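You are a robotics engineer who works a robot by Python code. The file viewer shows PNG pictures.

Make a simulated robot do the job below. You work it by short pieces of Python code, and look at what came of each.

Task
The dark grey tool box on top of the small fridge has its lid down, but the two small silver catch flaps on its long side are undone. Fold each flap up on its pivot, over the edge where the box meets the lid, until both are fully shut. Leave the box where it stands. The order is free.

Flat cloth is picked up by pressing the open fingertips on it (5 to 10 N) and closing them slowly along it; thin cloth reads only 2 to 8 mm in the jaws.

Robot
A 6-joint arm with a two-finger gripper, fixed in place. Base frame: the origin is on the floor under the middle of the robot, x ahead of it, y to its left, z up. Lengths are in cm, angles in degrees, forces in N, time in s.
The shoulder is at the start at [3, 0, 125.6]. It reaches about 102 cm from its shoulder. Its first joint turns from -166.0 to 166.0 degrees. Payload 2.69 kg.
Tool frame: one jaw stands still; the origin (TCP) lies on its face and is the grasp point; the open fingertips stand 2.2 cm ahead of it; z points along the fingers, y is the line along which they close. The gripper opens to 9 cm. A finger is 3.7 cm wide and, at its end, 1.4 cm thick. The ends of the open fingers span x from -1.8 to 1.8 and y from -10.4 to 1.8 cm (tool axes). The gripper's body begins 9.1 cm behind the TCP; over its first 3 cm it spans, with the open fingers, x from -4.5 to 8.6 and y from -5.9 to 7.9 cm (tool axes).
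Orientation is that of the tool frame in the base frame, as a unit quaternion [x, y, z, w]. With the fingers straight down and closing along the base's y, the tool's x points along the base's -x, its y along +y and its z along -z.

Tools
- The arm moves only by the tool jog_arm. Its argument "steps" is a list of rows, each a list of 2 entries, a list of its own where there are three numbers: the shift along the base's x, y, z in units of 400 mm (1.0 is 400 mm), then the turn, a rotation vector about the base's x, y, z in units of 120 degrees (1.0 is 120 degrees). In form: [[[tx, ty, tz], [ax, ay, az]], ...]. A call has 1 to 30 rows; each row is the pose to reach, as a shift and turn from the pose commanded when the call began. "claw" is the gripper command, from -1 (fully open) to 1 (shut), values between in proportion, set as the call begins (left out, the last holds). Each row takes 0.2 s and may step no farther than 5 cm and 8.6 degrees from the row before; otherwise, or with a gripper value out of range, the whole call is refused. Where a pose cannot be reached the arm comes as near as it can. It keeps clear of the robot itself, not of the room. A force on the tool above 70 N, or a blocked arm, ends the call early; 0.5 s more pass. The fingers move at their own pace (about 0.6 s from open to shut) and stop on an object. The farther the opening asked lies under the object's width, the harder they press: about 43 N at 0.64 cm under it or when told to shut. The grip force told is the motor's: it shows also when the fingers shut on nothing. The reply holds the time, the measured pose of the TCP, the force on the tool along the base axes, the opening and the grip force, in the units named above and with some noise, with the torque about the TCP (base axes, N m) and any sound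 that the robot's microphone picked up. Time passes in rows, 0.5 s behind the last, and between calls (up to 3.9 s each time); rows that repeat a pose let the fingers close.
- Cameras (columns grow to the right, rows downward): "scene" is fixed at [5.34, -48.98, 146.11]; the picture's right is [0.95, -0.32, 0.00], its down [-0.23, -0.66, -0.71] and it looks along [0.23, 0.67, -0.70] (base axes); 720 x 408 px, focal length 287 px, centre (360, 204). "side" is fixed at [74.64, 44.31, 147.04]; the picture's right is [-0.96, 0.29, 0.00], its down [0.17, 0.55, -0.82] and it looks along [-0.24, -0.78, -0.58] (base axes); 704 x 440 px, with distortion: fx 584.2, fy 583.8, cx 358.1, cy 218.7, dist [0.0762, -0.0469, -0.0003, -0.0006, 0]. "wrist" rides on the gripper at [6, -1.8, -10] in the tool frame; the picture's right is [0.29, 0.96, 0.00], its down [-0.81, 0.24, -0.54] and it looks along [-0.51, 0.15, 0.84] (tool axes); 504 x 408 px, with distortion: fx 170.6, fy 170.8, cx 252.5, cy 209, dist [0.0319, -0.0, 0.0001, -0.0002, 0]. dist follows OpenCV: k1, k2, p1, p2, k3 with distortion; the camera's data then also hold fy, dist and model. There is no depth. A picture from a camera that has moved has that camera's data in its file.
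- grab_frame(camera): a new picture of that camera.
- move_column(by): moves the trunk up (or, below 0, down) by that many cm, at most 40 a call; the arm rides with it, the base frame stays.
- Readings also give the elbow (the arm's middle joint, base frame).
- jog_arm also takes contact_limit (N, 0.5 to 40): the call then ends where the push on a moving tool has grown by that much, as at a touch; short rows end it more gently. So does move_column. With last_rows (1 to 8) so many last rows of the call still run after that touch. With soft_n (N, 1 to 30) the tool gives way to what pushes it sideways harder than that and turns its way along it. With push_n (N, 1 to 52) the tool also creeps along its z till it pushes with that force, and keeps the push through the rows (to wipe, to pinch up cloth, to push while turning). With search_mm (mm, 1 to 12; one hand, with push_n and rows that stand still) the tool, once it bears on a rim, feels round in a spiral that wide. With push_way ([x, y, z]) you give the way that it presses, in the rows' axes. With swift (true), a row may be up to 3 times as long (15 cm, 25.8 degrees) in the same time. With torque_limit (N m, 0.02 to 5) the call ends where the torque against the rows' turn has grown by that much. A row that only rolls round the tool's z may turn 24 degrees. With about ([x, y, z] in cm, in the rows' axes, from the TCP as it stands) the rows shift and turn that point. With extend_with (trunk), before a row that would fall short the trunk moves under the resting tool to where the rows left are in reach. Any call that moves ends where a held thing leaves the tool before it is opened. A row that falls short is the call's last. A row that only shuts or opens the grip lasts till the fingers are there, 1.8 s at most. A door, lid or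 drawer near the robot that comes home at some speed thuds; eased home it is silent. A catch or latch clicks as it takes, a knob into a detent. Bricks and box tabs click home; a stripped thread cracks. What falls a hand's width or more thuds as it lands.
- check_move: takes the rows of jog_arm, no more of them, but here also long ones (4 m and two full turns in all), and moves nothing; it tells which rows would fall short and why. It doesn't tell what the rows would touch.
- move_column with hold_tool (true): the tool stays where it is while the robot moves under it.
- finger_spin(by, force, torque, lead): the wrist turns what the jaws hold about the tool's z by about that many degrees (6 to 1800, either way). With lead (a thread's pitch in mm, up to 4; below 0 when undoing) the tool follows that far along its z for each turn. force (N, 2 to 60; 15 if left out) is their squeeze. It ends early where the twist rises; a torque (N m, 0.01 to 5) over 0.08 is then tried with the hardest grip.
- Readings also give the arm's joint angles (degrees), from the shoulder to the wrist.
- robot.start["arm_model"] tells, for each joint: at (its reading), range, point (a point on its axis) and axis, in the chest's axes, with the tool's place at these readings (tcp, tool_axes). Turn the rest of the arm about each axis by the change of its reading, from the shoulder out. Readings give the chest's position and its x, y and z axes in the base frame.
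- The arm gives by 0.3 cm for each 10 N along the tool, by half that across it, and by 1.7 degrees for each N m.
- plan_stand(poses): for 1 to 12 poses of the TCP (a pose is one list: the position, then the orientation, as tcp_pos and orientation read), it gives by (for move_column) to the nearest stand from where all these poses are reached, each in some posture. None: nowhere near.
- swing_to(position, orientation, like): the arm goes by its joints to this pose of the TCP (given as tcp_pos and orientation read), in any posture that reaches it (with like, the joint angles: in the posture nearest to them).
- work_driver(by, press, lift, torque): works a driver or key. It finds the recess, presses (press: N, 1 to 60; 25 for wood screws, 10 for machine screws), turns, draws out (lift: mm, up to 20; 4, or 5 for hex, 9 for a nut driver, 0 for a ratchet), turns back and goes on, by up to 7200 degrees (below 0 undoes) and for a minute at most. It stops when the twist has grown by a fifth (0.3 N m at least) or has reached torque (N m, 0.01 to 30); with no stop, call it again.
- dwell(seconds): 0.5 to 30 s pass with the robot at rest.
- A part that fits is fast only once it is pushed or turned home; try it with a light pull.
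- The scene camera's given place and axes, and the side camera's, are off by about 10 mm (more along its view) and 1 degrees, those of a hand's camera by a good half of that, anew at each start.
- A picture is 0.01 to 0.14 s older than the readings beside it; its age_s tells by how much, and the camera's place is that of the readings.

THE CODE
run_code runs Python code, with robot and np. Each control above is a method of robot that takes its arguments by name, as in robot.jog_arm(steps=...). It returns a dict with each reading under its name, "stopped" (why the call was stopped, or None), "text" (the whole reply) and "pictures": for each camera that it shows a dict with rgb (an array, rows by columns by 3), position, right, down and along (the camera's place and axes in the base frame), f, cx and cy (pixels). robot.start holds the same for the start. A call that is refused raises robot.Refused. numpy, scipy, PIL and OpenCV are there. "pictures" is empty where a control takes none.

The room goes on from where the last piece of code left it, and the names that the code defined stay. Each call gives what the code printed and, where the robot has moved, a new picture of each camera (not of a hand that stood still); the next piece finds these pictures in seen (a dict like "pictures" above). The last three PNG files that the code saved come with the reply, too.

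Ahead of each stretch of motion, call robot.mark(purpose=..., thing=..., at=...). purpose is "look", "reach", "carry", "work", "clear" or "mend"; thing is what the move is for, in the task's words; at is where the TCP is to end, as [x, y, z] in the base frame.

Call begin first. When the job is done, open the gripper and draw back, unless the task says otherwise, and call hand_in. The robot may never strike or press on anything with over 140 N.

Request:
begin()

```text
The code runs in /workdir/runs/start0.
time: 0.0
tcp_pos: [50.46, -21.82, 122.28]
orientation: [0.0, 1.0, -0.001, 0.0]
contact_force: [0.7, -0.1, -0.5]
moment: [0.04, 0.02, 0.0]
grip_width: 9.01
grasp_force: 0.1
joint angles: [24.7, 20.3, 0.0, 101.0, 0.0, 58.7, -24.7]
elbow: [19.12, -7.56, 162.29]
trunk travel left (down, up): [-32.5, 21.5]
chest position: [0.37, -0.11, 125.56]
chest axes: [[1.0, -0.0004, -0.0026], [0.0004, 1.0, 0.001], [0.0026, -0.001, 1.0]]
at 0 s; pictures: scene, wrist, side
```

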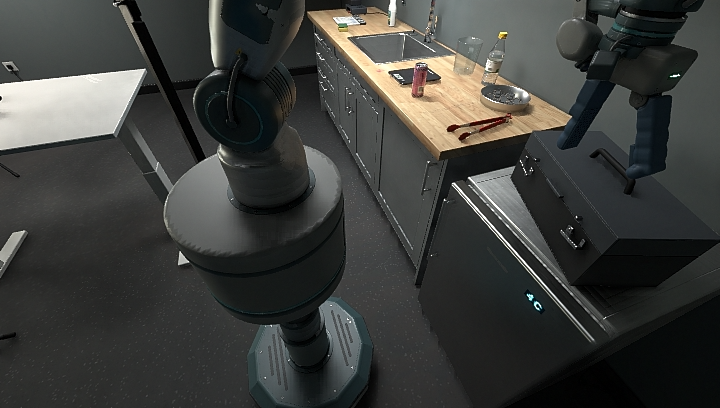

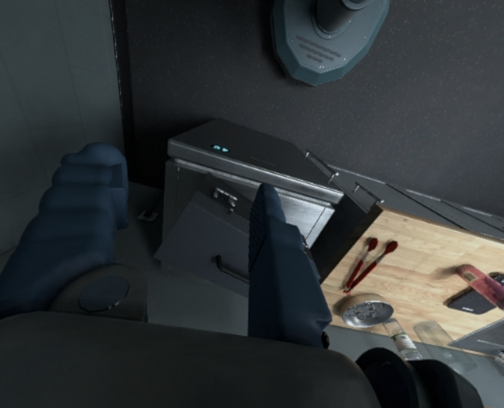

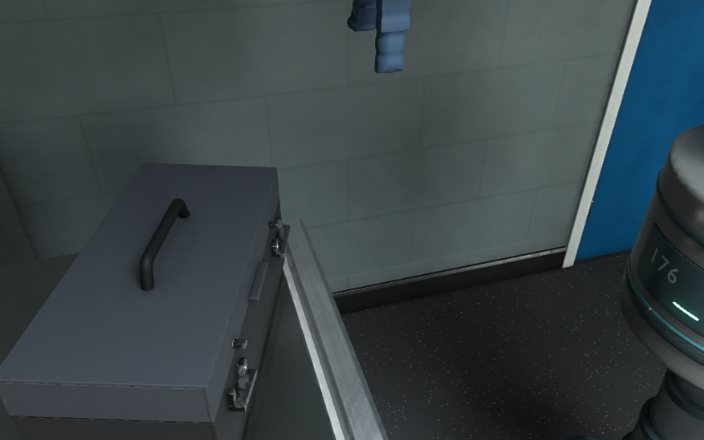

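```python
from PIL import Image
import cv2
S=robot.start
print(S.keys())
for k,p in S['pictures'].items():
    print(k,{a:(b if a!='rgb' else b.shape) for a,b in p.items()})
print(S['arm_model'])
def crop(p,box,s,name,gain=1.0,gamma=1.0):
    im=p['rgb'] if isinstance(p,dict) else p
    im=im[box[1]:box[3],box[0]:box[2]].astype(np.float32)/255
    im=np.clip((im*gain)**gamma,0,1)
    im=cv2.resize(im,None,fx=s,fy=s,interpolation=cv2.INTER_CUBIC)
    Image.fromarray((np.clip(im,0,1)*255).astype(np.uint8)).save(name)
P=S['pictures']
crop(P['scene'],(490,120,720,300),5,'a.png',1.3,0.65)
crop(P['side'],(190,200,330,440),5,'b.png',1.3,0.7)
crop(P['wrist'],(150,140,350,310),5,'c.png',1.3,0.7)
```

```text
dict_keys(['stopped', 'text', 'time', 'tcp_pos', 'orientation', 'contact_force', 'moment', 'grip_width', 'grasp_force', 'joint angles', 'elbow', 'trunk travel left (down, up)', 'chest position', 'chest axes', 'pictures', 'arm_model'])
scene {'position': array([  5.34, -48.98, 146.11]), 'right': array([ 0.9468, -0.3219,  0.    ]), 'down': array([-0.2258, -0.664 , -0.7128]), 'along': array([ 0.2295,  0.6749, -0.7014]), 'f': 287.0, 'cx': 360.0, 'cy': 204.0, 'age_s': 0.057, 'rgb': (408, 720, 3)}
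wrist {'position': array([ 44.38, -23.65, 132.12]), 'right': array([-0.288 ,  0.9576,  0.001 ]), 'down': array([0.8089, 0.2427, 0.5355]), 'along': array([ 0.5126,  0.1551, -0.8445]), 'f': 170.6, 'cx': 252.5, 'cy': 209.0, 'fy': 170.8, 'dist': array([ 0.0319, -0.    ,  0.0001, -0.0002,  0.    ]), 'model': 'radial', 'age_s': 0.031, 'rgb': (408, 504, 3)}
side {'position': array([ 74.64,  44.31, 147.04]), 'right': array([-0.9575,  0.2884,  0.    ]), 'down': array([ 0.1666,  0.553 , -0.8164]), 'along': array([-0.2354, -0.7817, -0.5775]), 'f': 584.2, 'cx': 358.1, 'cy': 218.7, 'fy': 583.8, 'dist': array([ 0.0762, -0.0469, -0.0003, -0.0006,  0.    ]), 'model': 'radial', 'age_s': 0.066, 'rgb': (440, 704, 3)}
{'at': [24.71, 20.28, 0.0, 100.97, 0.04, 58.66, -24.7], 'range': [[-164.0, 164.0], [-84.0, 118.0], [0.0, 0.0], [2.0, 147.0], [-164.0, 164.0], [-115.0, 115.0], [-172.0, 172.0]], 'point': [[2.72, 0.11, -17.24], [2.67, 0.13, 0.07], [6.47, -1.62, 11.5], [18.72, -7.26, 36.8], [29.89, -12.4, 34.0], [49.7, -21.51, 20.85], [49.73, -21.52, 13.85]], 'axis': [[0.0026, -0.001, -1.0], [0.418, 0.9084, 0.0001], [0.0, 0.0, 0.0], [0.418, 0.9084, 0.0001], [0.778, -0.3579, -0.5163], [0.4183, 0.9083, 0.0007], [0.0042, -0.0012, -1.0]], 'slides': [False, False, False, False, False, False, False], 'tcp': [49.8, -21.54, -2.95], 'tool_axes': [[-1.0, 0.0004, -0.0042], [0.0004, 1.0, -0.0012], [0.0042, -0.0012, -1.0]]}
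at 0 s; pictures: a.png, b.png, c.png
```

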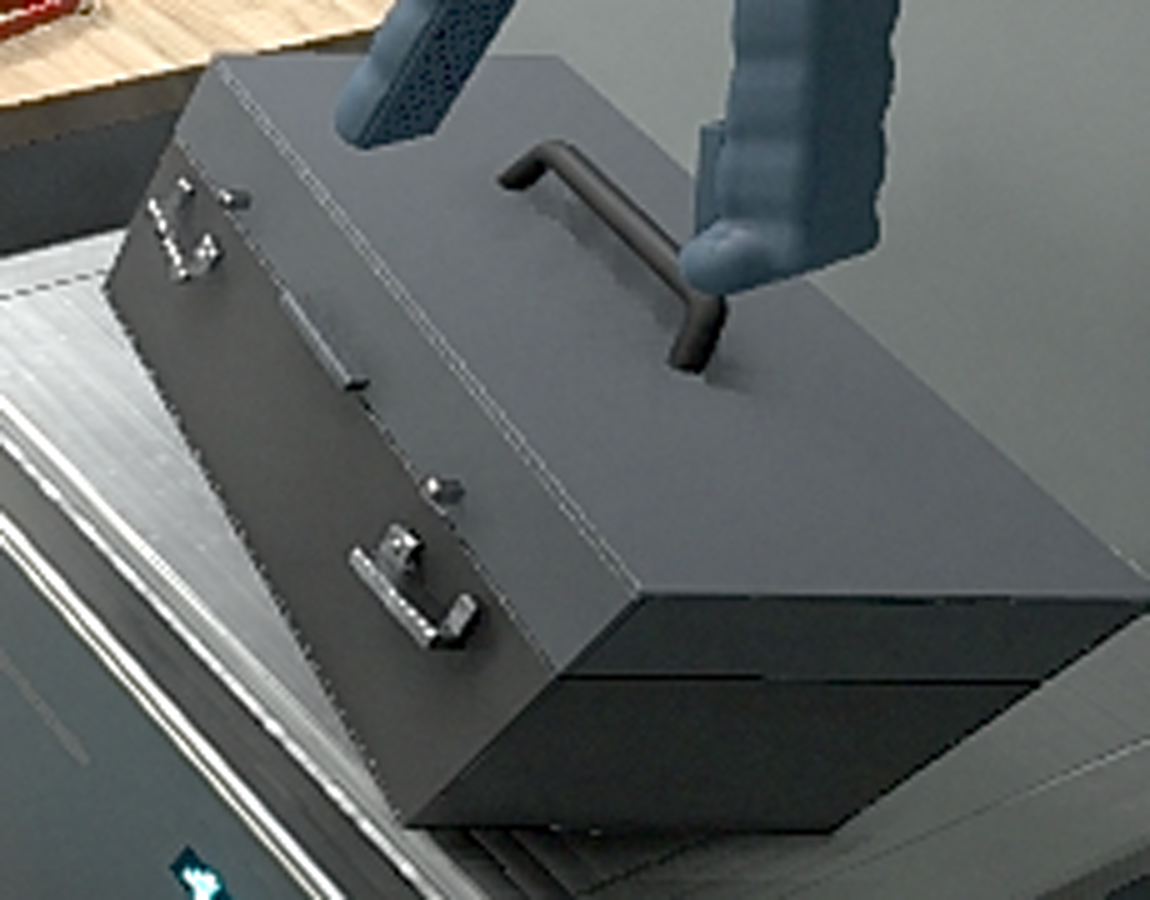

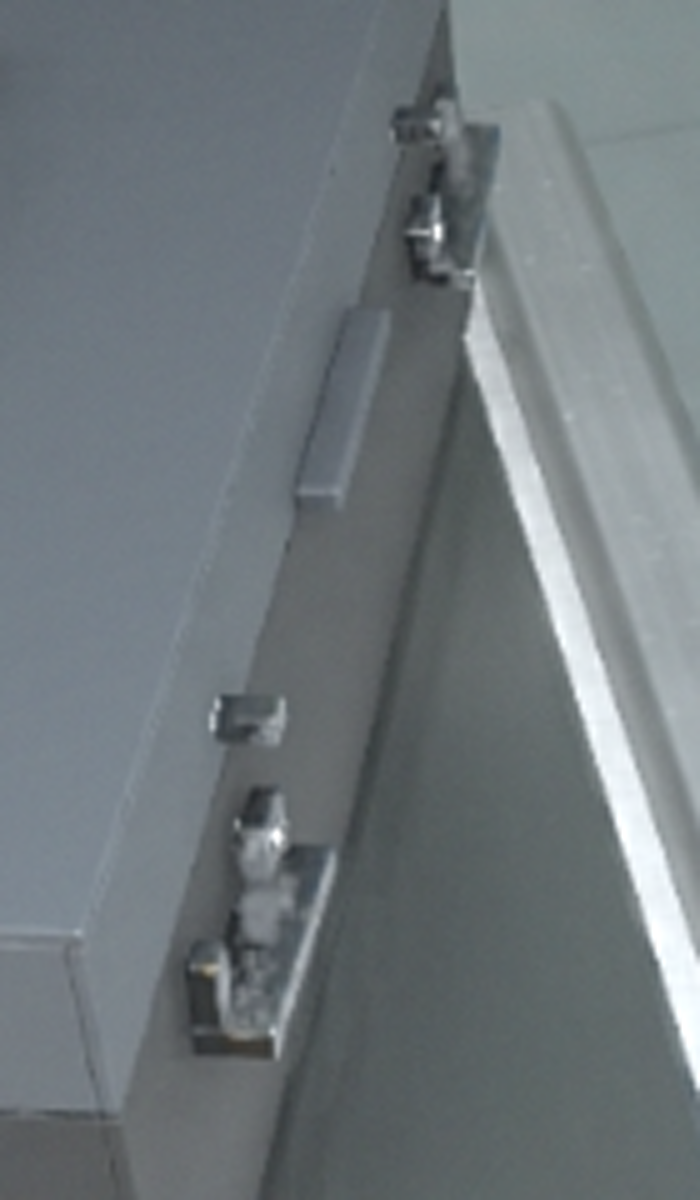

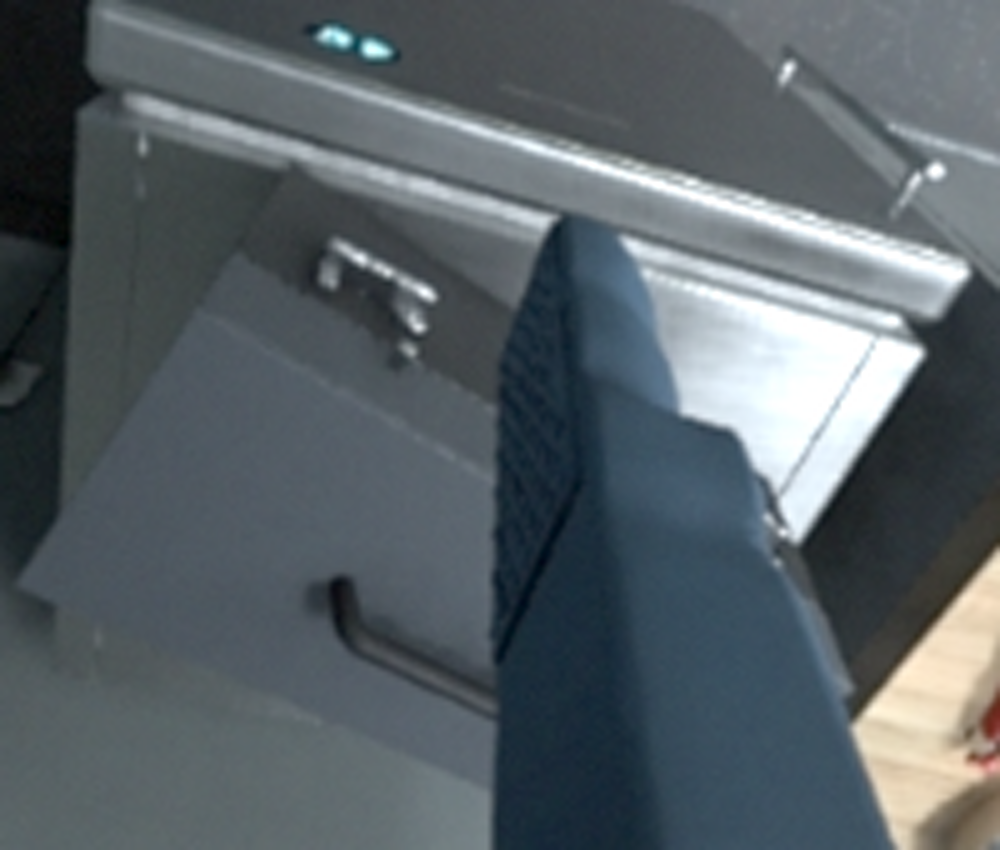

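```python
def avg(cam,n=12):
    fr=[robot.grab_frame(camera=cam) for _ in range(n)]
    ps=[f['pictures'][cam] for f in fr]
    p=dict(ps[-1]); p['rgb']=np.mean([q['rgb'].astype(np.float32) for q in ps],axis=0)
    return p
A={c:avg(c) for c in ['scene','side','wrist']}
crop(A['scene'],(550,205,600,260),18,'a.png',1.3,0.65)
crop(A['side'],(215,330,275,420),12,'b.png',1.3,0.7)
crop(A['side'],(255,205,305,270),16,'c.png',1.3,0.7)
```

```text
at 0 s; pictures: a.png, b.png, c.png
```

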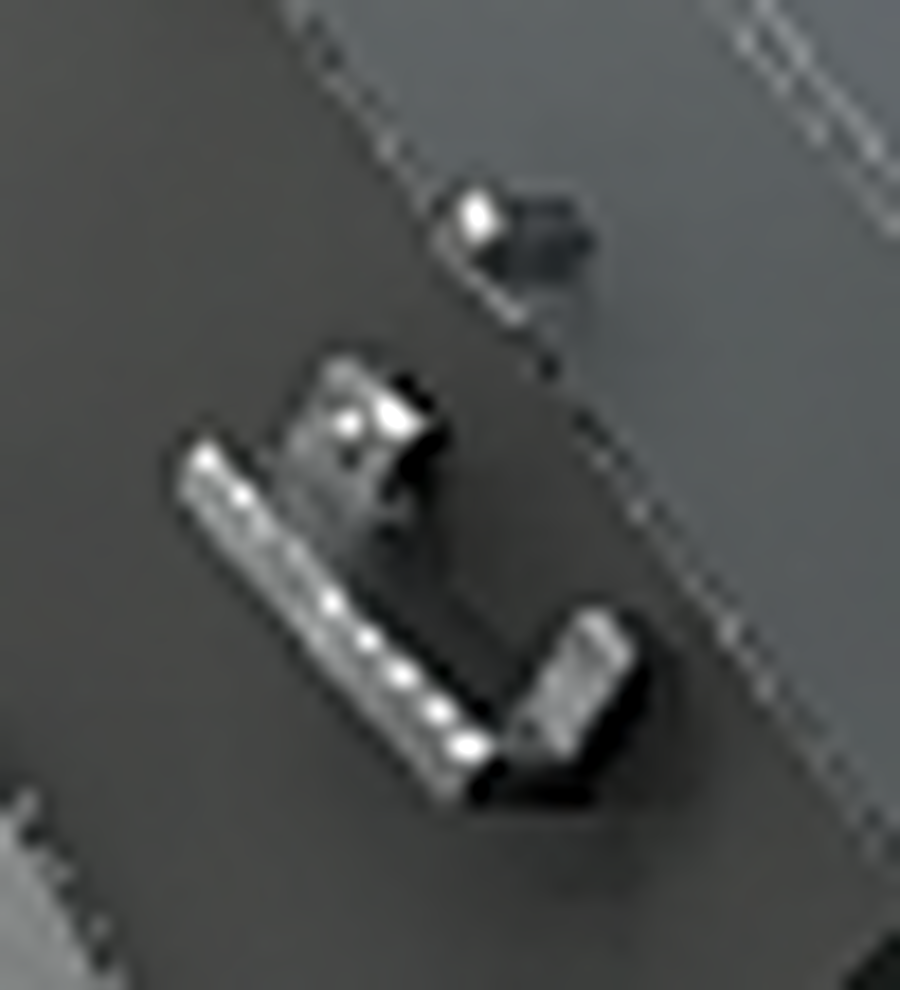

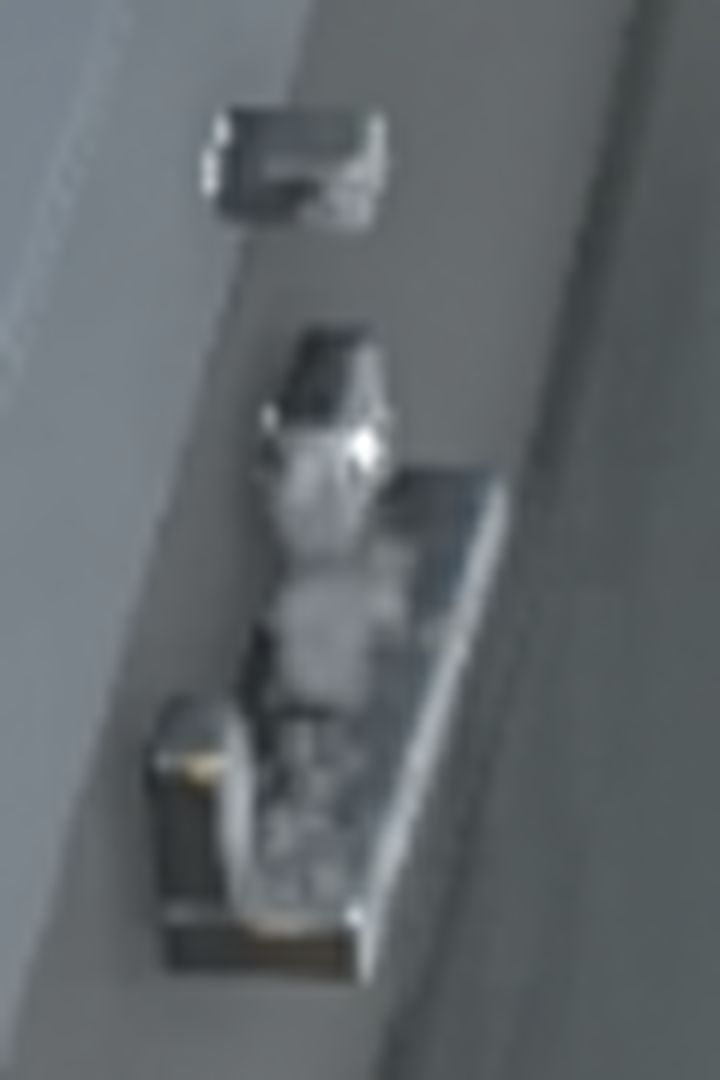

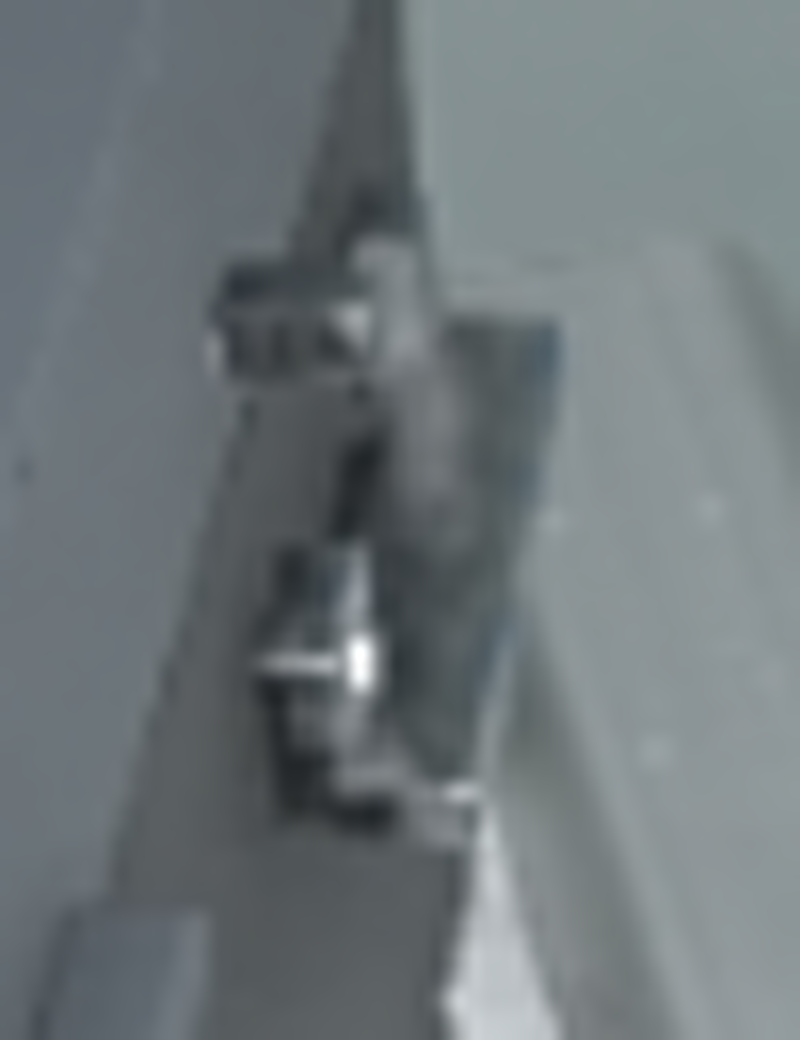

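```python
def ray(p,u,v):
    fx=p['f']; fy=p.get('fy',fx)
    K=np.array([[fx,0,p['cx']],[0,fy,p['cy']],[0,0,1.]])
    d=p.get('dist',np.zeros(5))
    x,y=cv2.undistortPoints(np.array([[[u,v]]],dtype=np.float64),K,np.array(d,float))[0,0]
    r=x*np.array(p['right'])+y*np.array(p['down'])+np.array(p['along'])
    return np.array(p['position'],float),r/np.linalg.norm(r)
def proj(p,X):
    X=np.atleast_2d(X)-p['position']
    x=X@p['right'];y=X@p['down'];z=X@p['along']
    x=x/z;y=y/z
    d=p.get('dist',np.zeros(5)); r2=x*x+y*y
    k=1+d[0]*r2+d[1]*r2*r2+d[4]*r2**3
    xd=x*k+2*d[2]*x*y+d[3]*(r2+2*x*x); yd=y*k+d[2]*(r2+2*y*y)+2*d[3]*x*y
    return np.stack([p['f']*xd+p['cx'],p.get('fy',p['f'])*yd+p['cy']],1)
def tri(obs):
    M=np.zeros((3,3));b=np.zeros(3);rs=[]
    for p,u,v in obs:
        o,r=ray(p,u,v);N=np.eye(3)-np.outer(r,r);M+=N;b+=N@o;rs.append((o,N))
    X=np.linalg.solve(M,b)
    return X.round(2),[round(float(np.linalg.norm(N@(X-o))),2) for o,N in rs]
sc,sd,wr=A['scene'],A['side'],A['wrist']
def c2(x0,y0,s,u,v): return (x0+u/s,y0+v/s)
pts={
'top front y-':[(sc,618.4,238.4),(sd,277,167),(wr,*c2(150,140,5,198,310))],
'top front y+':[(sc,533.6,131.4),(sd,206,387)],
'top back y-':[(sc,720,238),(sd,143,163),(wr,*c2(150,140,5,18,585))],
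'stud y-':[(sc,*c2(550,205,18,470,240)),(sd,*c2(255,205,16,360,320)),(wr,*c2(150,140,5,405,350))],
'stud y+':[(sc,*c2(490,120,5,225,198)),(sd,*c2(215,330,12,370,170))],
'pivot y-':[(sc,*c2(550,205,18,350,430)),(sd,*c2(255,205,16,360,665)),(wr,*c2(150,140,5,418,322))],
'pivot y+':[(sc,*c2(490,120,5,205,252)),(sd,*c2(215,330,12,370,450))],
'fin y- outer':[(sc,*c2(550,205,18,475,750)),(sd,*c2(255,205,16,555,320)),(wr,*c2(150,140,5,335,243))],
'fin y- inner':[(sc,*c2(550,205,18,205,450)),(sd,*c2(255,205,16,475,795)),(wr,*c2(150,140,5,432,297))],
'fin y+ outer':[(sc,*c2(490,120,5,153,205)),(sd,*c2(215,330,12,360,915))],
'fin y+ inner':[(sc,*c2(490,120,5,183,273)),(sd,*c2(215,330,12,500,475))],
'handle y- foot':[(sc,*c2(490,120,5,688,362)),(sd,184,214),(wr,*c2(150,140,5,342,585))],
'handle y+ foot':[(sc,*c2(490,120,5,515,180)),(sd,147,286)],
}
for k,o in pts.items(): print(k,*tri(o))
crop(A['scene'],(510,145,550,185),22,'a.png',1.3,0.65)
crop(A['wrist'],(200,175,250,225),18,'b.png',1.3,0.7)
crop(A['side'],(0,0,704,440),2,'c.png',1.3,0.7)
```

```text
top front y- [ 64.37 -31.45 102.48] [0.58, 0.5, 0.73]
top front y+ [ 77.87   5.69 102.16] [0.04, 0.04]
top back y- [ 83.08 -38.05 102.5 ] [0.34, 0.59, 0.51]
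stud y- [ 66.24 -22.68  98.47] [0.53, 0.33, 0.52]
stud y+ [73.46 -2.06 98.39] [0.12, 0.12]
pivot y- [ 66.67 -22.52  94.8 ] [0.73, 0.35, 0.79]
pivot y+ [73.86 -2.22 94.57] [0.1, 0.1]
fin y- outer [ 63.82 -27.24  94.72] [0.53, 0.4, 0.62]
fin y- inner [ 65.78 -21.87  93.67] [0.52, 0.28, 0.55]
fin y+ outer [74.62  2.79 94.3 ] [0.13, 0.13]
fin y+ inner [72.67 -2.45 93.51] [0.14, 0.14]
handle y- foot [ 78.13 -22.7  102.74] [0.35, 0.35, 0.42]
handle y+ foot [ 82.87  -9.83 102.69] [0.15, 0.15]
at 0 s; pictures: a.png, b.png, c.png
```

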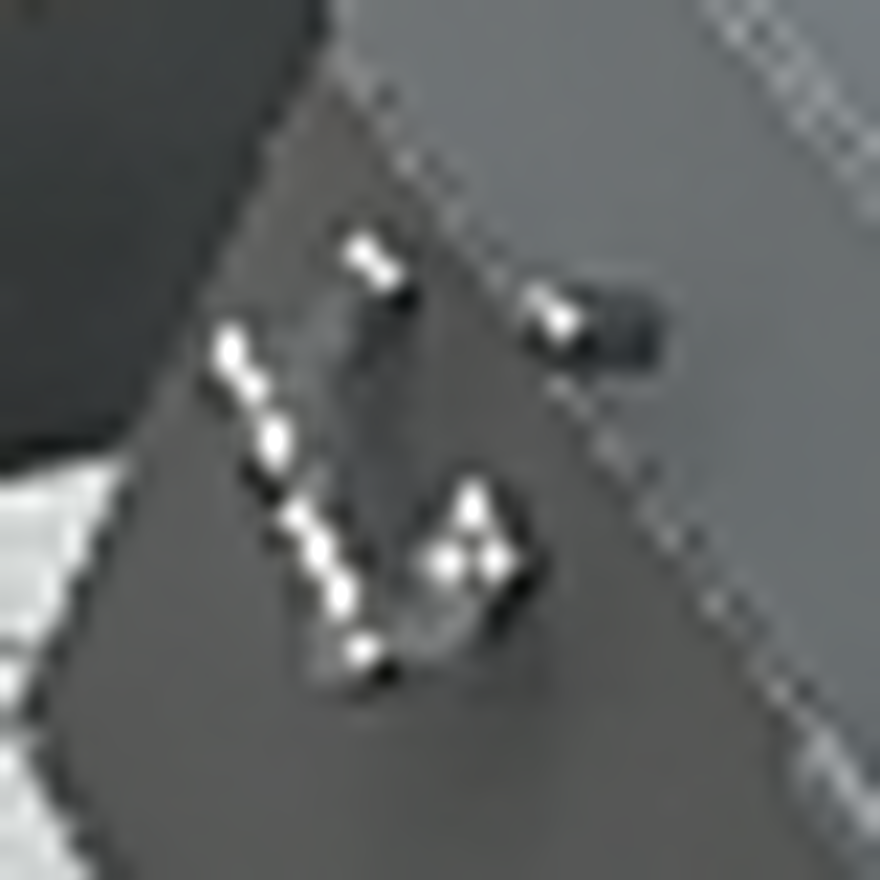

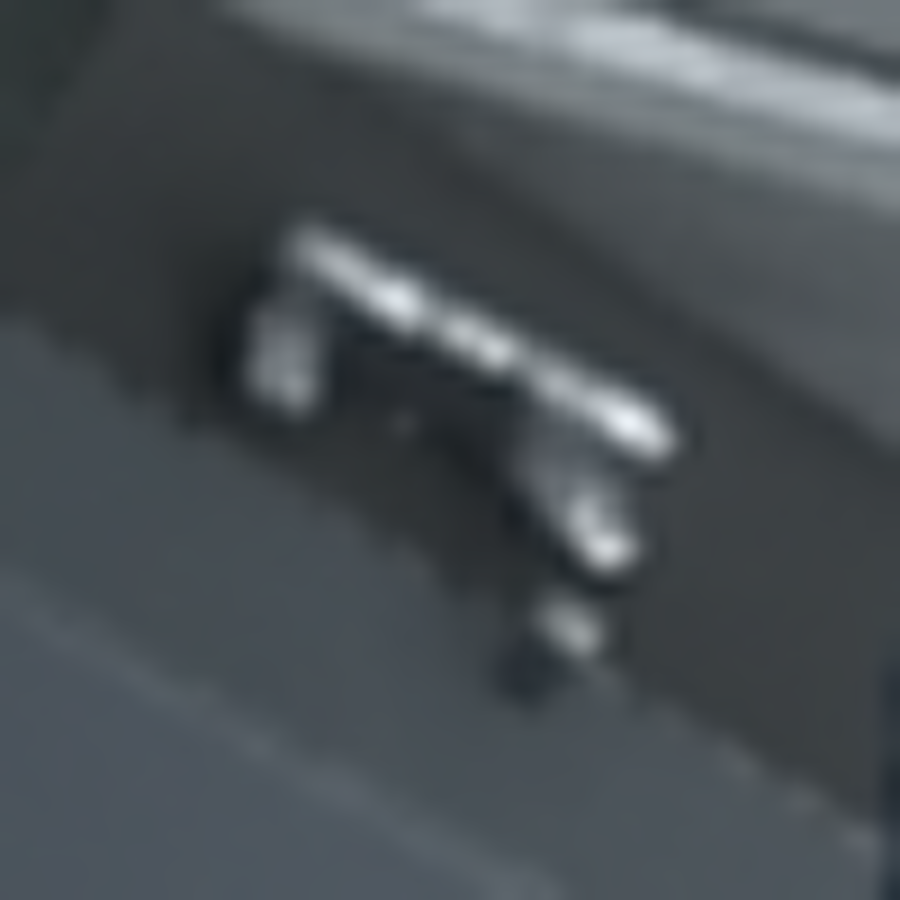

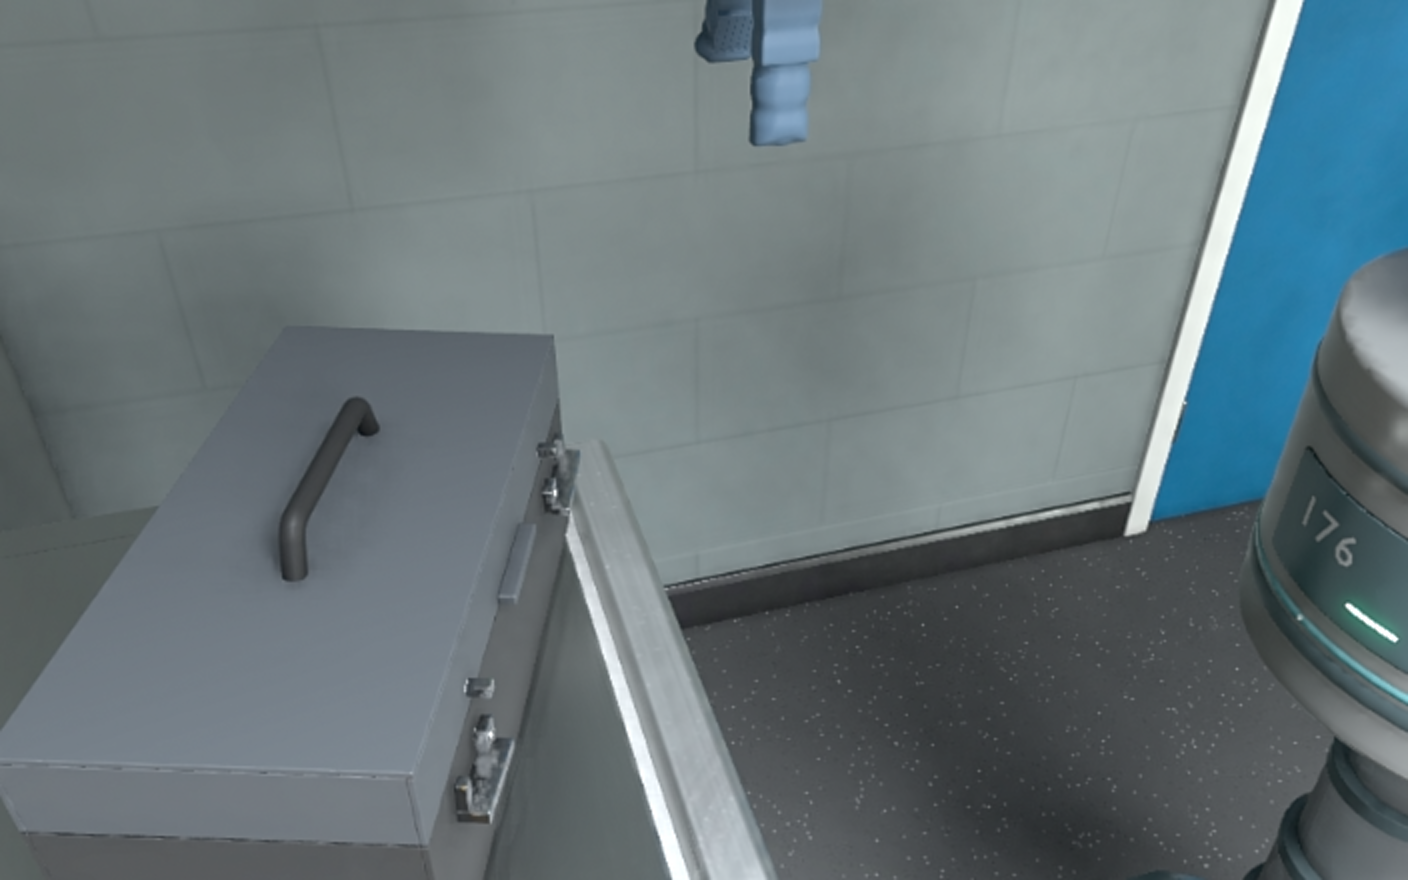

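```python
from scipy.spatial.transform import Rotation as Rot, Slerp
from scipy.optimize import least_squares
print('bottom y-',tri([(sc,571,284.6),(wr,*c2(150,140,5,297,165))]))
print('seam y-',tri([(sc,*c2(490,120,5,558,677)),(wr,*c2(150,140,5,238,255))]))
print('seam y+',tri([(sc,*c2(490,120,5,176,143)),(sd,211.5,422)]))
print('door corner y+',tri([(sc,452,184),(wr,*c2(150,140,5,968,265))]))
print('door corner y-',tri([(sc,598,345),(wr,*c2(150,140,5,92,15)),(sd,300,220)]))
AM=S['arm_model']; chest=np.array(S['chest position']); CA=np.array(S['chest axes']).T
def fk(q,full=False):
    R=np.eye(3);t=np.zeros(3);pts=[]
    for i in range(7):
        a=np.array(AM['axis'][i]);p=np.array(AM['point'][i])
        pts.append(chest+CA@(R@p+t))
        if np.linalg.norm(a)<.5: continue
        Ri=Rot.from_rotvec(a/np.linalg.norm(a)*np.radians(q[i]-AM['at'][i])).as_matrix()
        t=t+R@(p-Ri@p);R=R@Ri
    P_=chest+CA@(R@np.array(AM['tcp'])+t); RR=CA@R@np.array(AM['tool_axes']).T
    return (P_,RR,pts) if full else (P_,RR)
print(fk(S['joint angles']))
def ik(P_,R_,q0):
    idx=[0,1,3,4,5,6]
    def f(x):
        q=np.zeros(7);q[idx]=x
        p,r=fk(q)
        return np.r_[p-P_,30*Rot.from_matrix(r@R_.T).as_rotvec()]
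    r=least_squares(f,np.array(q0)[idx]);q=np.zeros(7);q[idx]=r.x
    return q,r.cost
O=np.array([71.1,-12.9,0]);U=np.array([.342,.940,0]);N=np.array([-.940,.342,0]);Z=np.array([0,0,1.])
def B(s,d,z): return O+s*U+d*N+z*Z
def toB(X): X=np.array(X)-O; return np.array([X@U,X@N,X@Z]).round(2)
def Rtool(p):
    p=np.radians(p);z=-N*np.cos(p)-Z*np.sin(p);y=U/np.linalg.norm(U);z/=np.linalg.norm(z)
    return np.stack([np.cross(y,z),y,z],1)
for p in (25,30,40):
  for s,d,z in [(-16,8,95),(-16,3,93),(-13,3,99),(16,3,93),(13,3,99)]:
    q,c=ik(B(s,d,z),Rtool(p),[20,30,0,120,0,-40,0]);print(p,s,d,z,q.round(1),round(c,4))
crop(A['scene'],(540,0,720,210),5,'a.png',1.5,0.65)
crop(A['side'],(330,0,430,90),9,'b.png',1.3,0.7)
crop(A['wrist'],(0,100,400,408),3,'c.png',1.5,0.65)
```

```text
bottom y- (array([ 66.21, -30.98,  82.22]), [0.25, 0.25])
seam y- (array([ 66.17, -31.2 ,  94.73]), [0.25, 0.25])
seam y+ (array([77.9 ,  5.48, 96.4 ]), [0.31, 0.31])
door corner y+ (array([60.99, 13.66, 80.01]), [0.03, 0.03])
door corner y- (array([ 59.74, -43.41,  83.52]), [0.82, 1.19, 0.67])
(array([ 50.11649796, -21.6555017 , 122.42302835]), array([[-1.00001232e+00,  2.59639940e-04, -7.67627538e-05],
       [ 2.67288089e-04,  1.00000134e+00, -8.61160468e-05],
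       [ 7.68202112e-05, -8.67755911e-05, -1.00001341e+00]]))
25 -16 8 95 [ 27.1  59.7   0.  123.1  -7.  -67.9  -0.4] 0.0
25 -16 3 93 [ 26.3  63.4   0.  113.4  -6.5 -61.9   0.4] 0.0
25 -13 3 99 [ 22.4  54.8   0.  118.3  -2.6 -58.1   0.4] 0.0
25 16 3 93 [-11.8  66.1   0.  100.   36.4 -53.5  -9.1] 0.0
25 13 3 99 [ -8.9  57.4   0.  107.3  33.8 -51.9  -9.3] 0.0
30 -16 8 95 [ 27.   57.1   0.  123.1  -7.  -60.2  -0. ] 0.0
30 -16 3 93 [ 26.2  61.1   0.  113.3  -6.6 -54.4   0.8] 0.0
30 -13 3 99 [ 22.4  52.6   0.  117.8  -2.7 -50.3   0.5] 0.0
30 16 3 93 [-11.3  64.1   0.   99.9  38.  -46.8 -11.3] 0.0
30 13 3 99 [ -8.4  55.5   0.  106.7  35.6 -44.9 -11.8] 0.0
40 -16 8 95 [ 26.6  52.6   0.  121.5  -7.3 -44.1   1. ] 0.0
40 -16 3 93 [ 25.9  57.2   0.  111.6  -7.2 -38.9   1.8] 0.0
40 -13 3 99 [ 22.2  49.    0.  115.3  -3.1 -34.3   1.1] 0.0
40 16 3 93 [-10.   60.9   0.   98.2  44.3 -33.2 -18.9] 0.0
40 13 3 99 [ -7.1  52.5   0.  104.3  43.  -30.8 -20.5] 0.0
at 0 s; pictures: a.png, b.png, c.png
```

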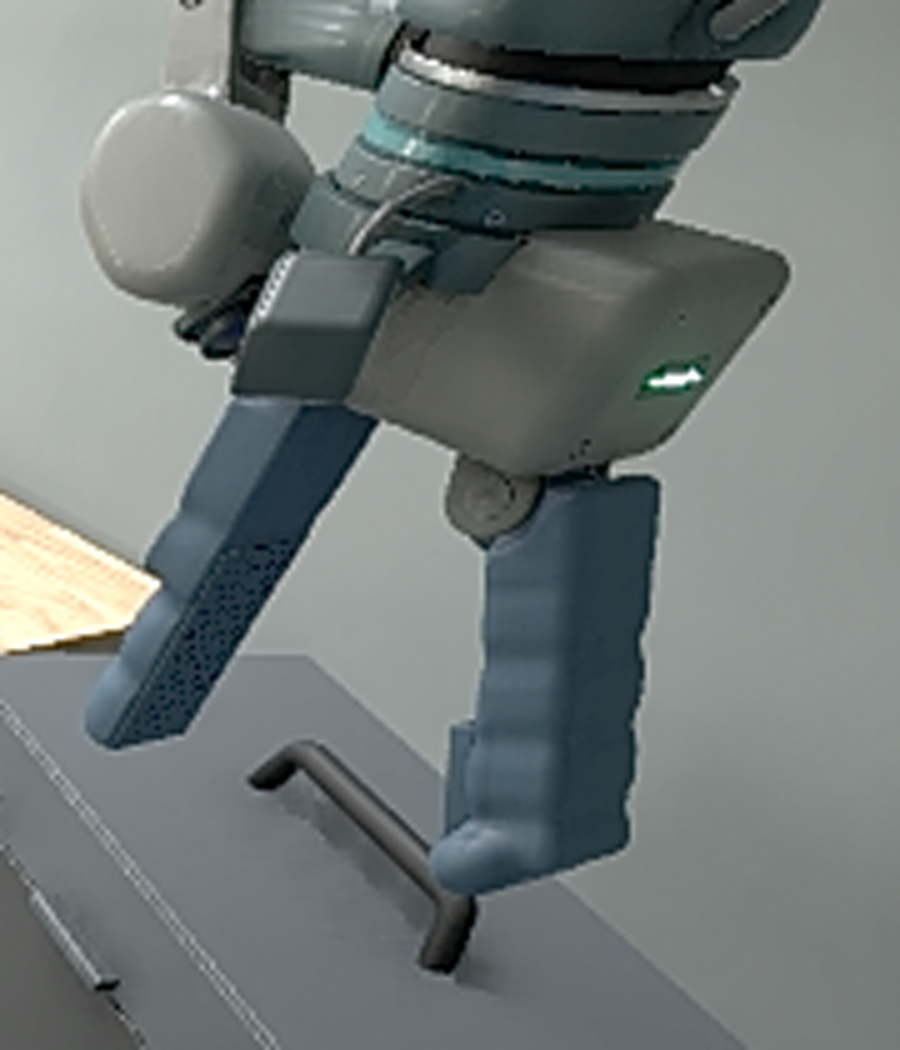

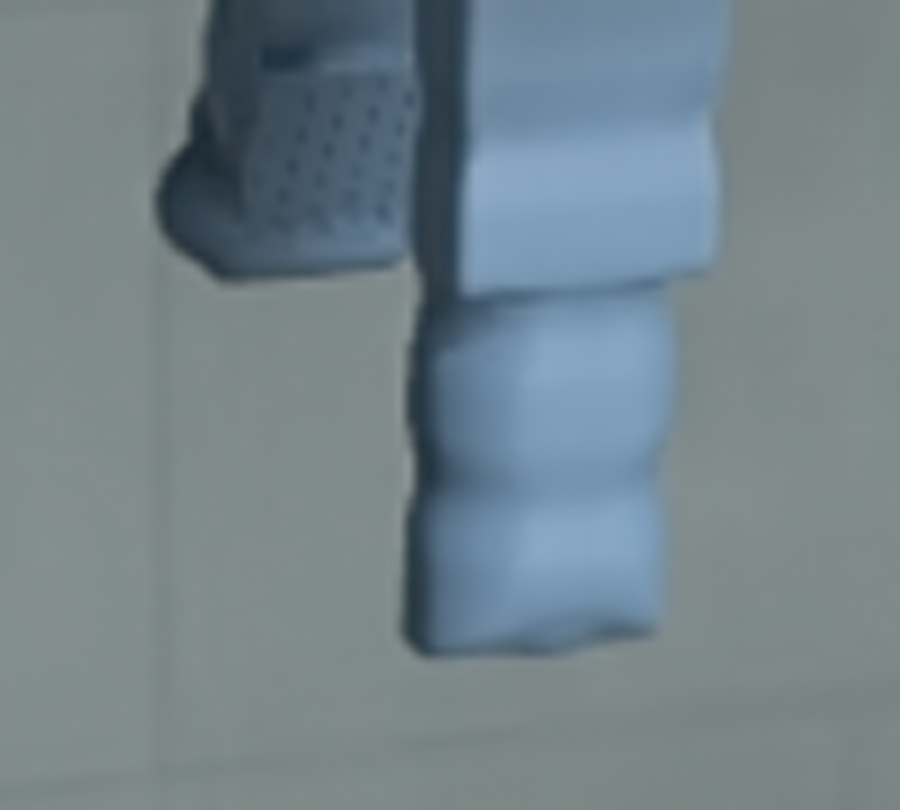

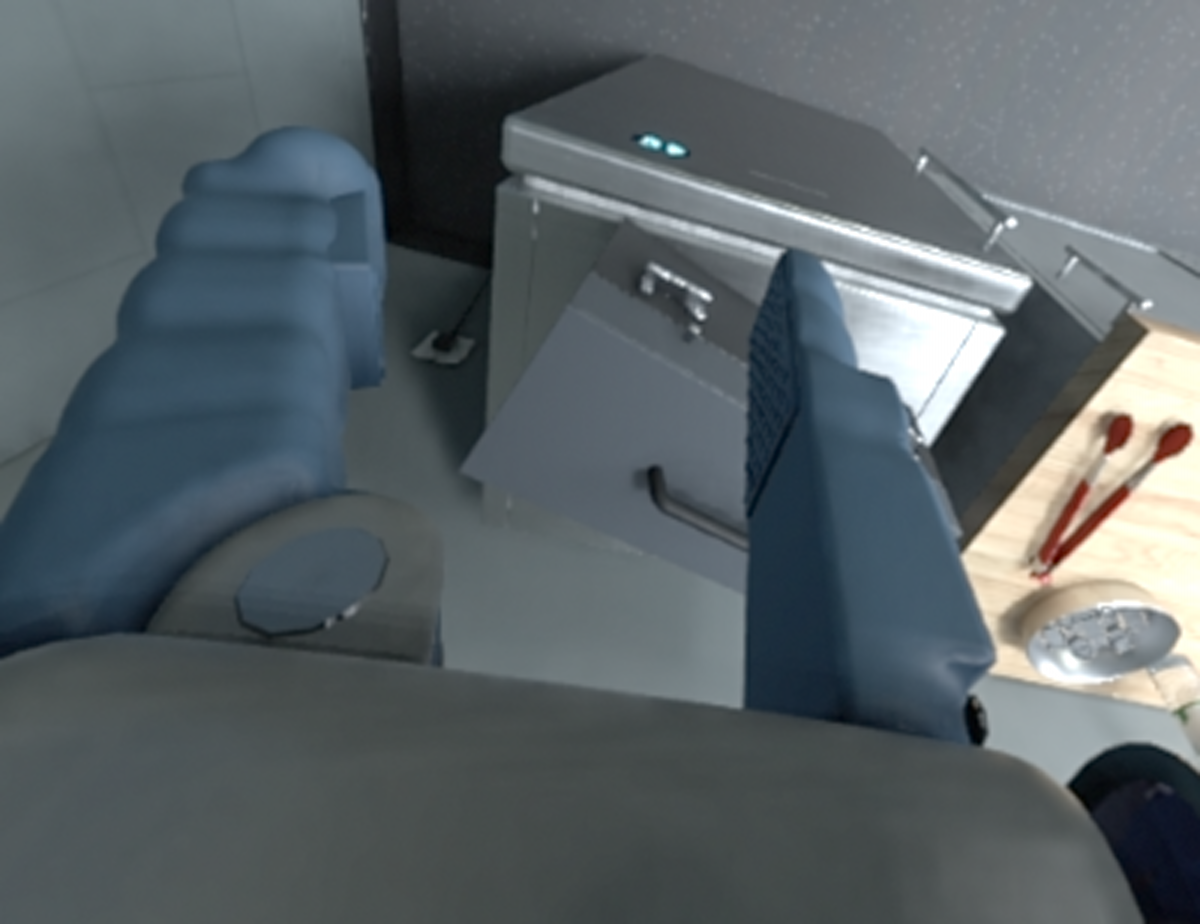

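```python
R30=Rtool(30); Pst=B(-16.5,9,101)
q0=np.array(S['joint angles']); q1,c=ik(Pst,R30,[20,30,0,120,0,-40,0]); print(q1.round(1),Pst,Rot.from_matrix(R30).as_quat())
for t in np.linspace(0,1,11):
    p,r,js=fk(q0+(q1-q0)*t,True)
    print(round(t,1),p.round(1),toB(p+2.2*r[:,2]),'wrist',js[5].round(1))
print(robot.plan_stand(poses=[list(B(s,d,z))+list(Rot.from_matrix(R30).as_quat()) for s,d,z in [(-16.5,9,101),(-16,3,92),(16,3,92),(13,3,99)]]))
```

```text
[ 27.9  47.7   0.  128.4  -8.2 -56.2   0.6] [ 56.997 -25.332 101.   ] [ 0.15032555  0.8528478  -0.08680273  0.49246131]
0.0 [ 50.1 -21.7 122.4] [-15.41  16.73 120.22] wrist [ 50.1 -21.7 146.2]
0.1 [ 52.2 -23.2 118.5] [-16.21  14.03 116.29] wrist [ 50.  -21.9 142.1]
0.2 [ 53.9 -24.5 114.9] [-16.89  11.69 112.74] wrist [ 49.6 -22.1 138.2]
0.3 [ 55.4 -25.6 111.7] [-17.43   9.72 109.6 ] wrist [ 49.  -22.  134.3]
0.4 [ 56.6 -26.4 108.9] [-17.79   8.14 106.87] wrist [ 48.  -21.9 130.6]
0.5 [ 57.4 -26.9 106.5] [-17.97   6.96 104.58] wrist [ 46.8 -21.6 127.1]
0.6 [ 58.  -27.1 104.5] [-17.96   6.18 102.73] wrist [ 45.3 -21.2 123.8]
0.7 [ 58.2 -27.  103. ] [-17.78   5.81 101.34] wrist [ 43.6 -20.6 120.7]
0.8 [ 58.1 -26.7 101.9] [-17.46   5.84 100.41] wrist [ 41.8 -19.9 117.8]
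0.9 [ 57.7 -26.1 101.2] [-17.02   6.27  99.93] wrist [ 39.8 -19.2 115.2]
1.0 [ 57.  -25.3 101. ] [-16.51   7.1   99.9 ] wrist [ 37.6 -18.3 112.9]
{'stopped': None, 'text': 'by: 0.0', 'by': 0.0, 'pictures': {}}
at 0 s; pictures: scene, wrist, side
```

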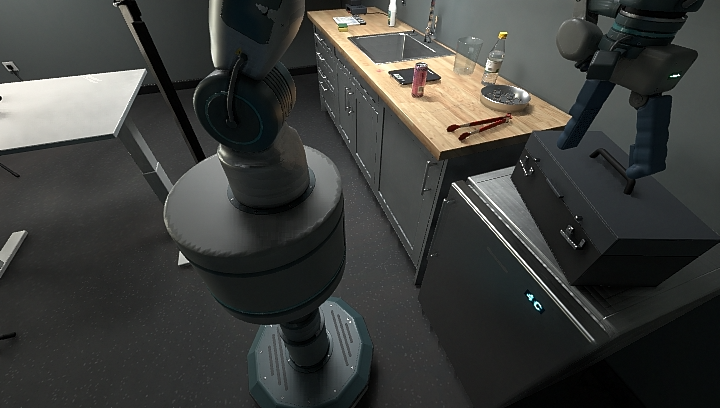

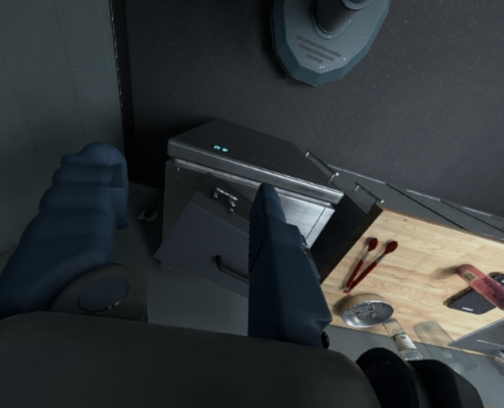

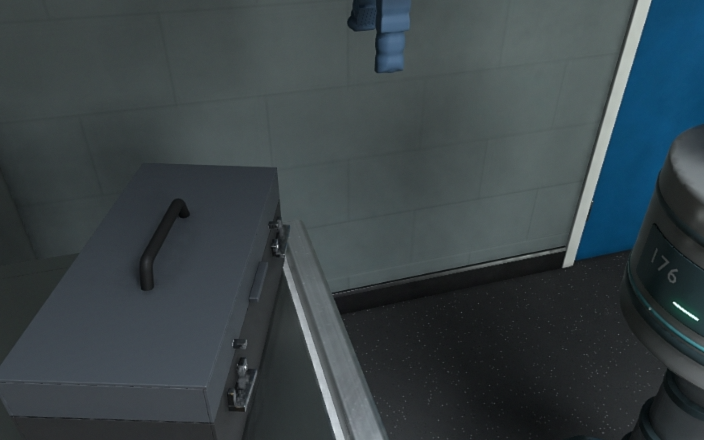

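```python
robot.mark(purpose='reach',thing='right catch flap of the tool box',at=[float(v) for v in Pst])
r=robot.swing_to(position=[float(v) for v in Pst],orientation=[float(v) for v in Rot.from_matrix(R30).as_quat()],like=[float(v) for v in q1])
print(r['text'])
A1={c:avg(c) for c in ['scene','side','wrist']}
crop(A1['wrist'],(0,0,504,408),2.5,'a.png',1.5,0.65)
```

```text
time: 3.9
tcp_pos: [57.08, -25.26, 101.04]
orientation: [0.15, 0.853, -0.085, 0.493]
contact_force: [-0.1, 0.1, 0.0]
moment: [0.01, 0.02, 0.03]
grip_width: 9.01
grasp_force: 0.1
joint angles: [27.9, 47.4, 0.0, 129.0, -8.4, -56.6, 0.8]
elbow: [31.49, -15.36, 150.38]
trunk travel left (down, up): [-32.5, 21.5]
chest position: [0.39, -0.14, 125.56]
chest axes: [[1.0, 0.0, -0.0028], [0.0, 1.0, 0.0012], [0.0028, -0.0012, 1.0]]
at 4 s; pictures: scene, wrist, side, a.png
```

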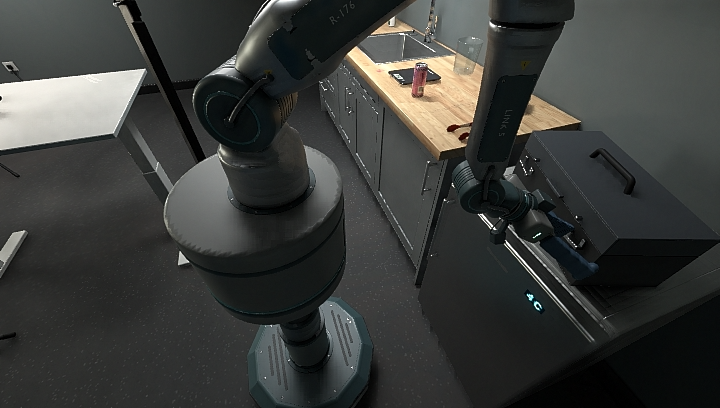

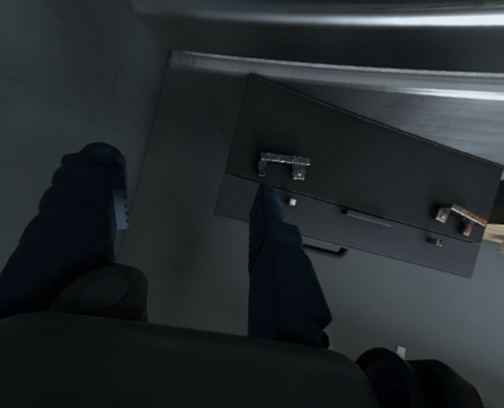

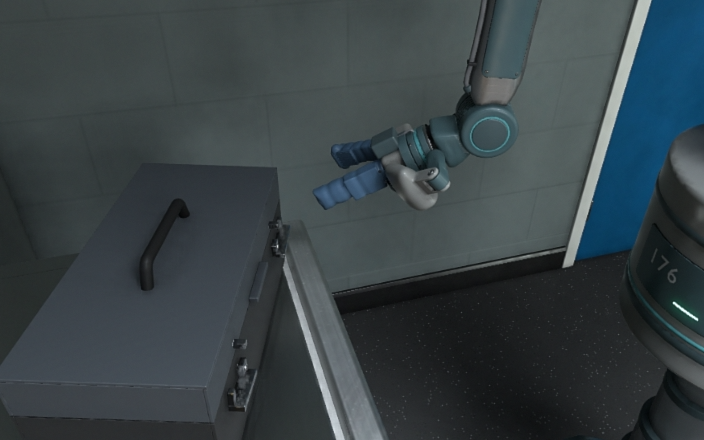

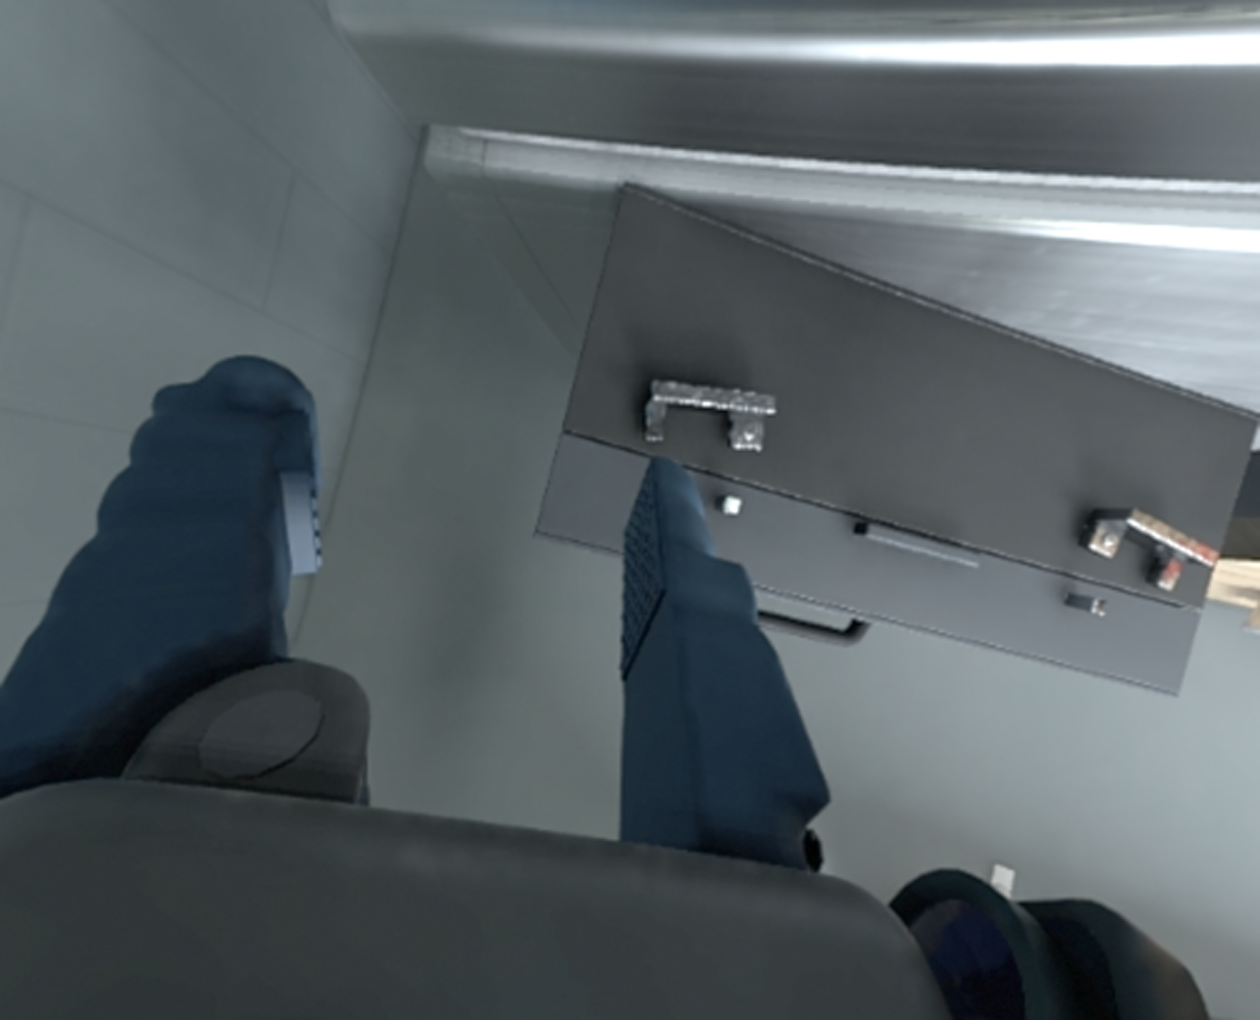

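```python
w1=A1['wrist']
crop(w1,(245,140,325,220),12,'a.png',1.5,0.65)
crop(w1,(415,190,504,285),11,'b.png',1.5,0.65)
crop(A1['side'],(255,120,455,280),6,'c.png',1.3,0.7)
print({k:v for k,v in w1.items() if k!='rgb'})
```

```text
{'position': array([ 45.46, -23.16, 100.62]), 'right': array([ 0.1917,  0.9498, -0.2473]), 'down': array([0.0253, 0.247 , 0.9687]), 'along': array([ 0.9811, -0.192 ,  0.0233]), 'f': 170.6, 'cx': 252.5, 'cy': 209.0, 'fy': 170.8, 'dist': array([ 0.0319, -0.    ,  0.0001, -0.0002,  0.    ]), 'model': 'radial', 'age_s': 0.056}
at 4 s; pictures: a.png, b.png, c.png
```

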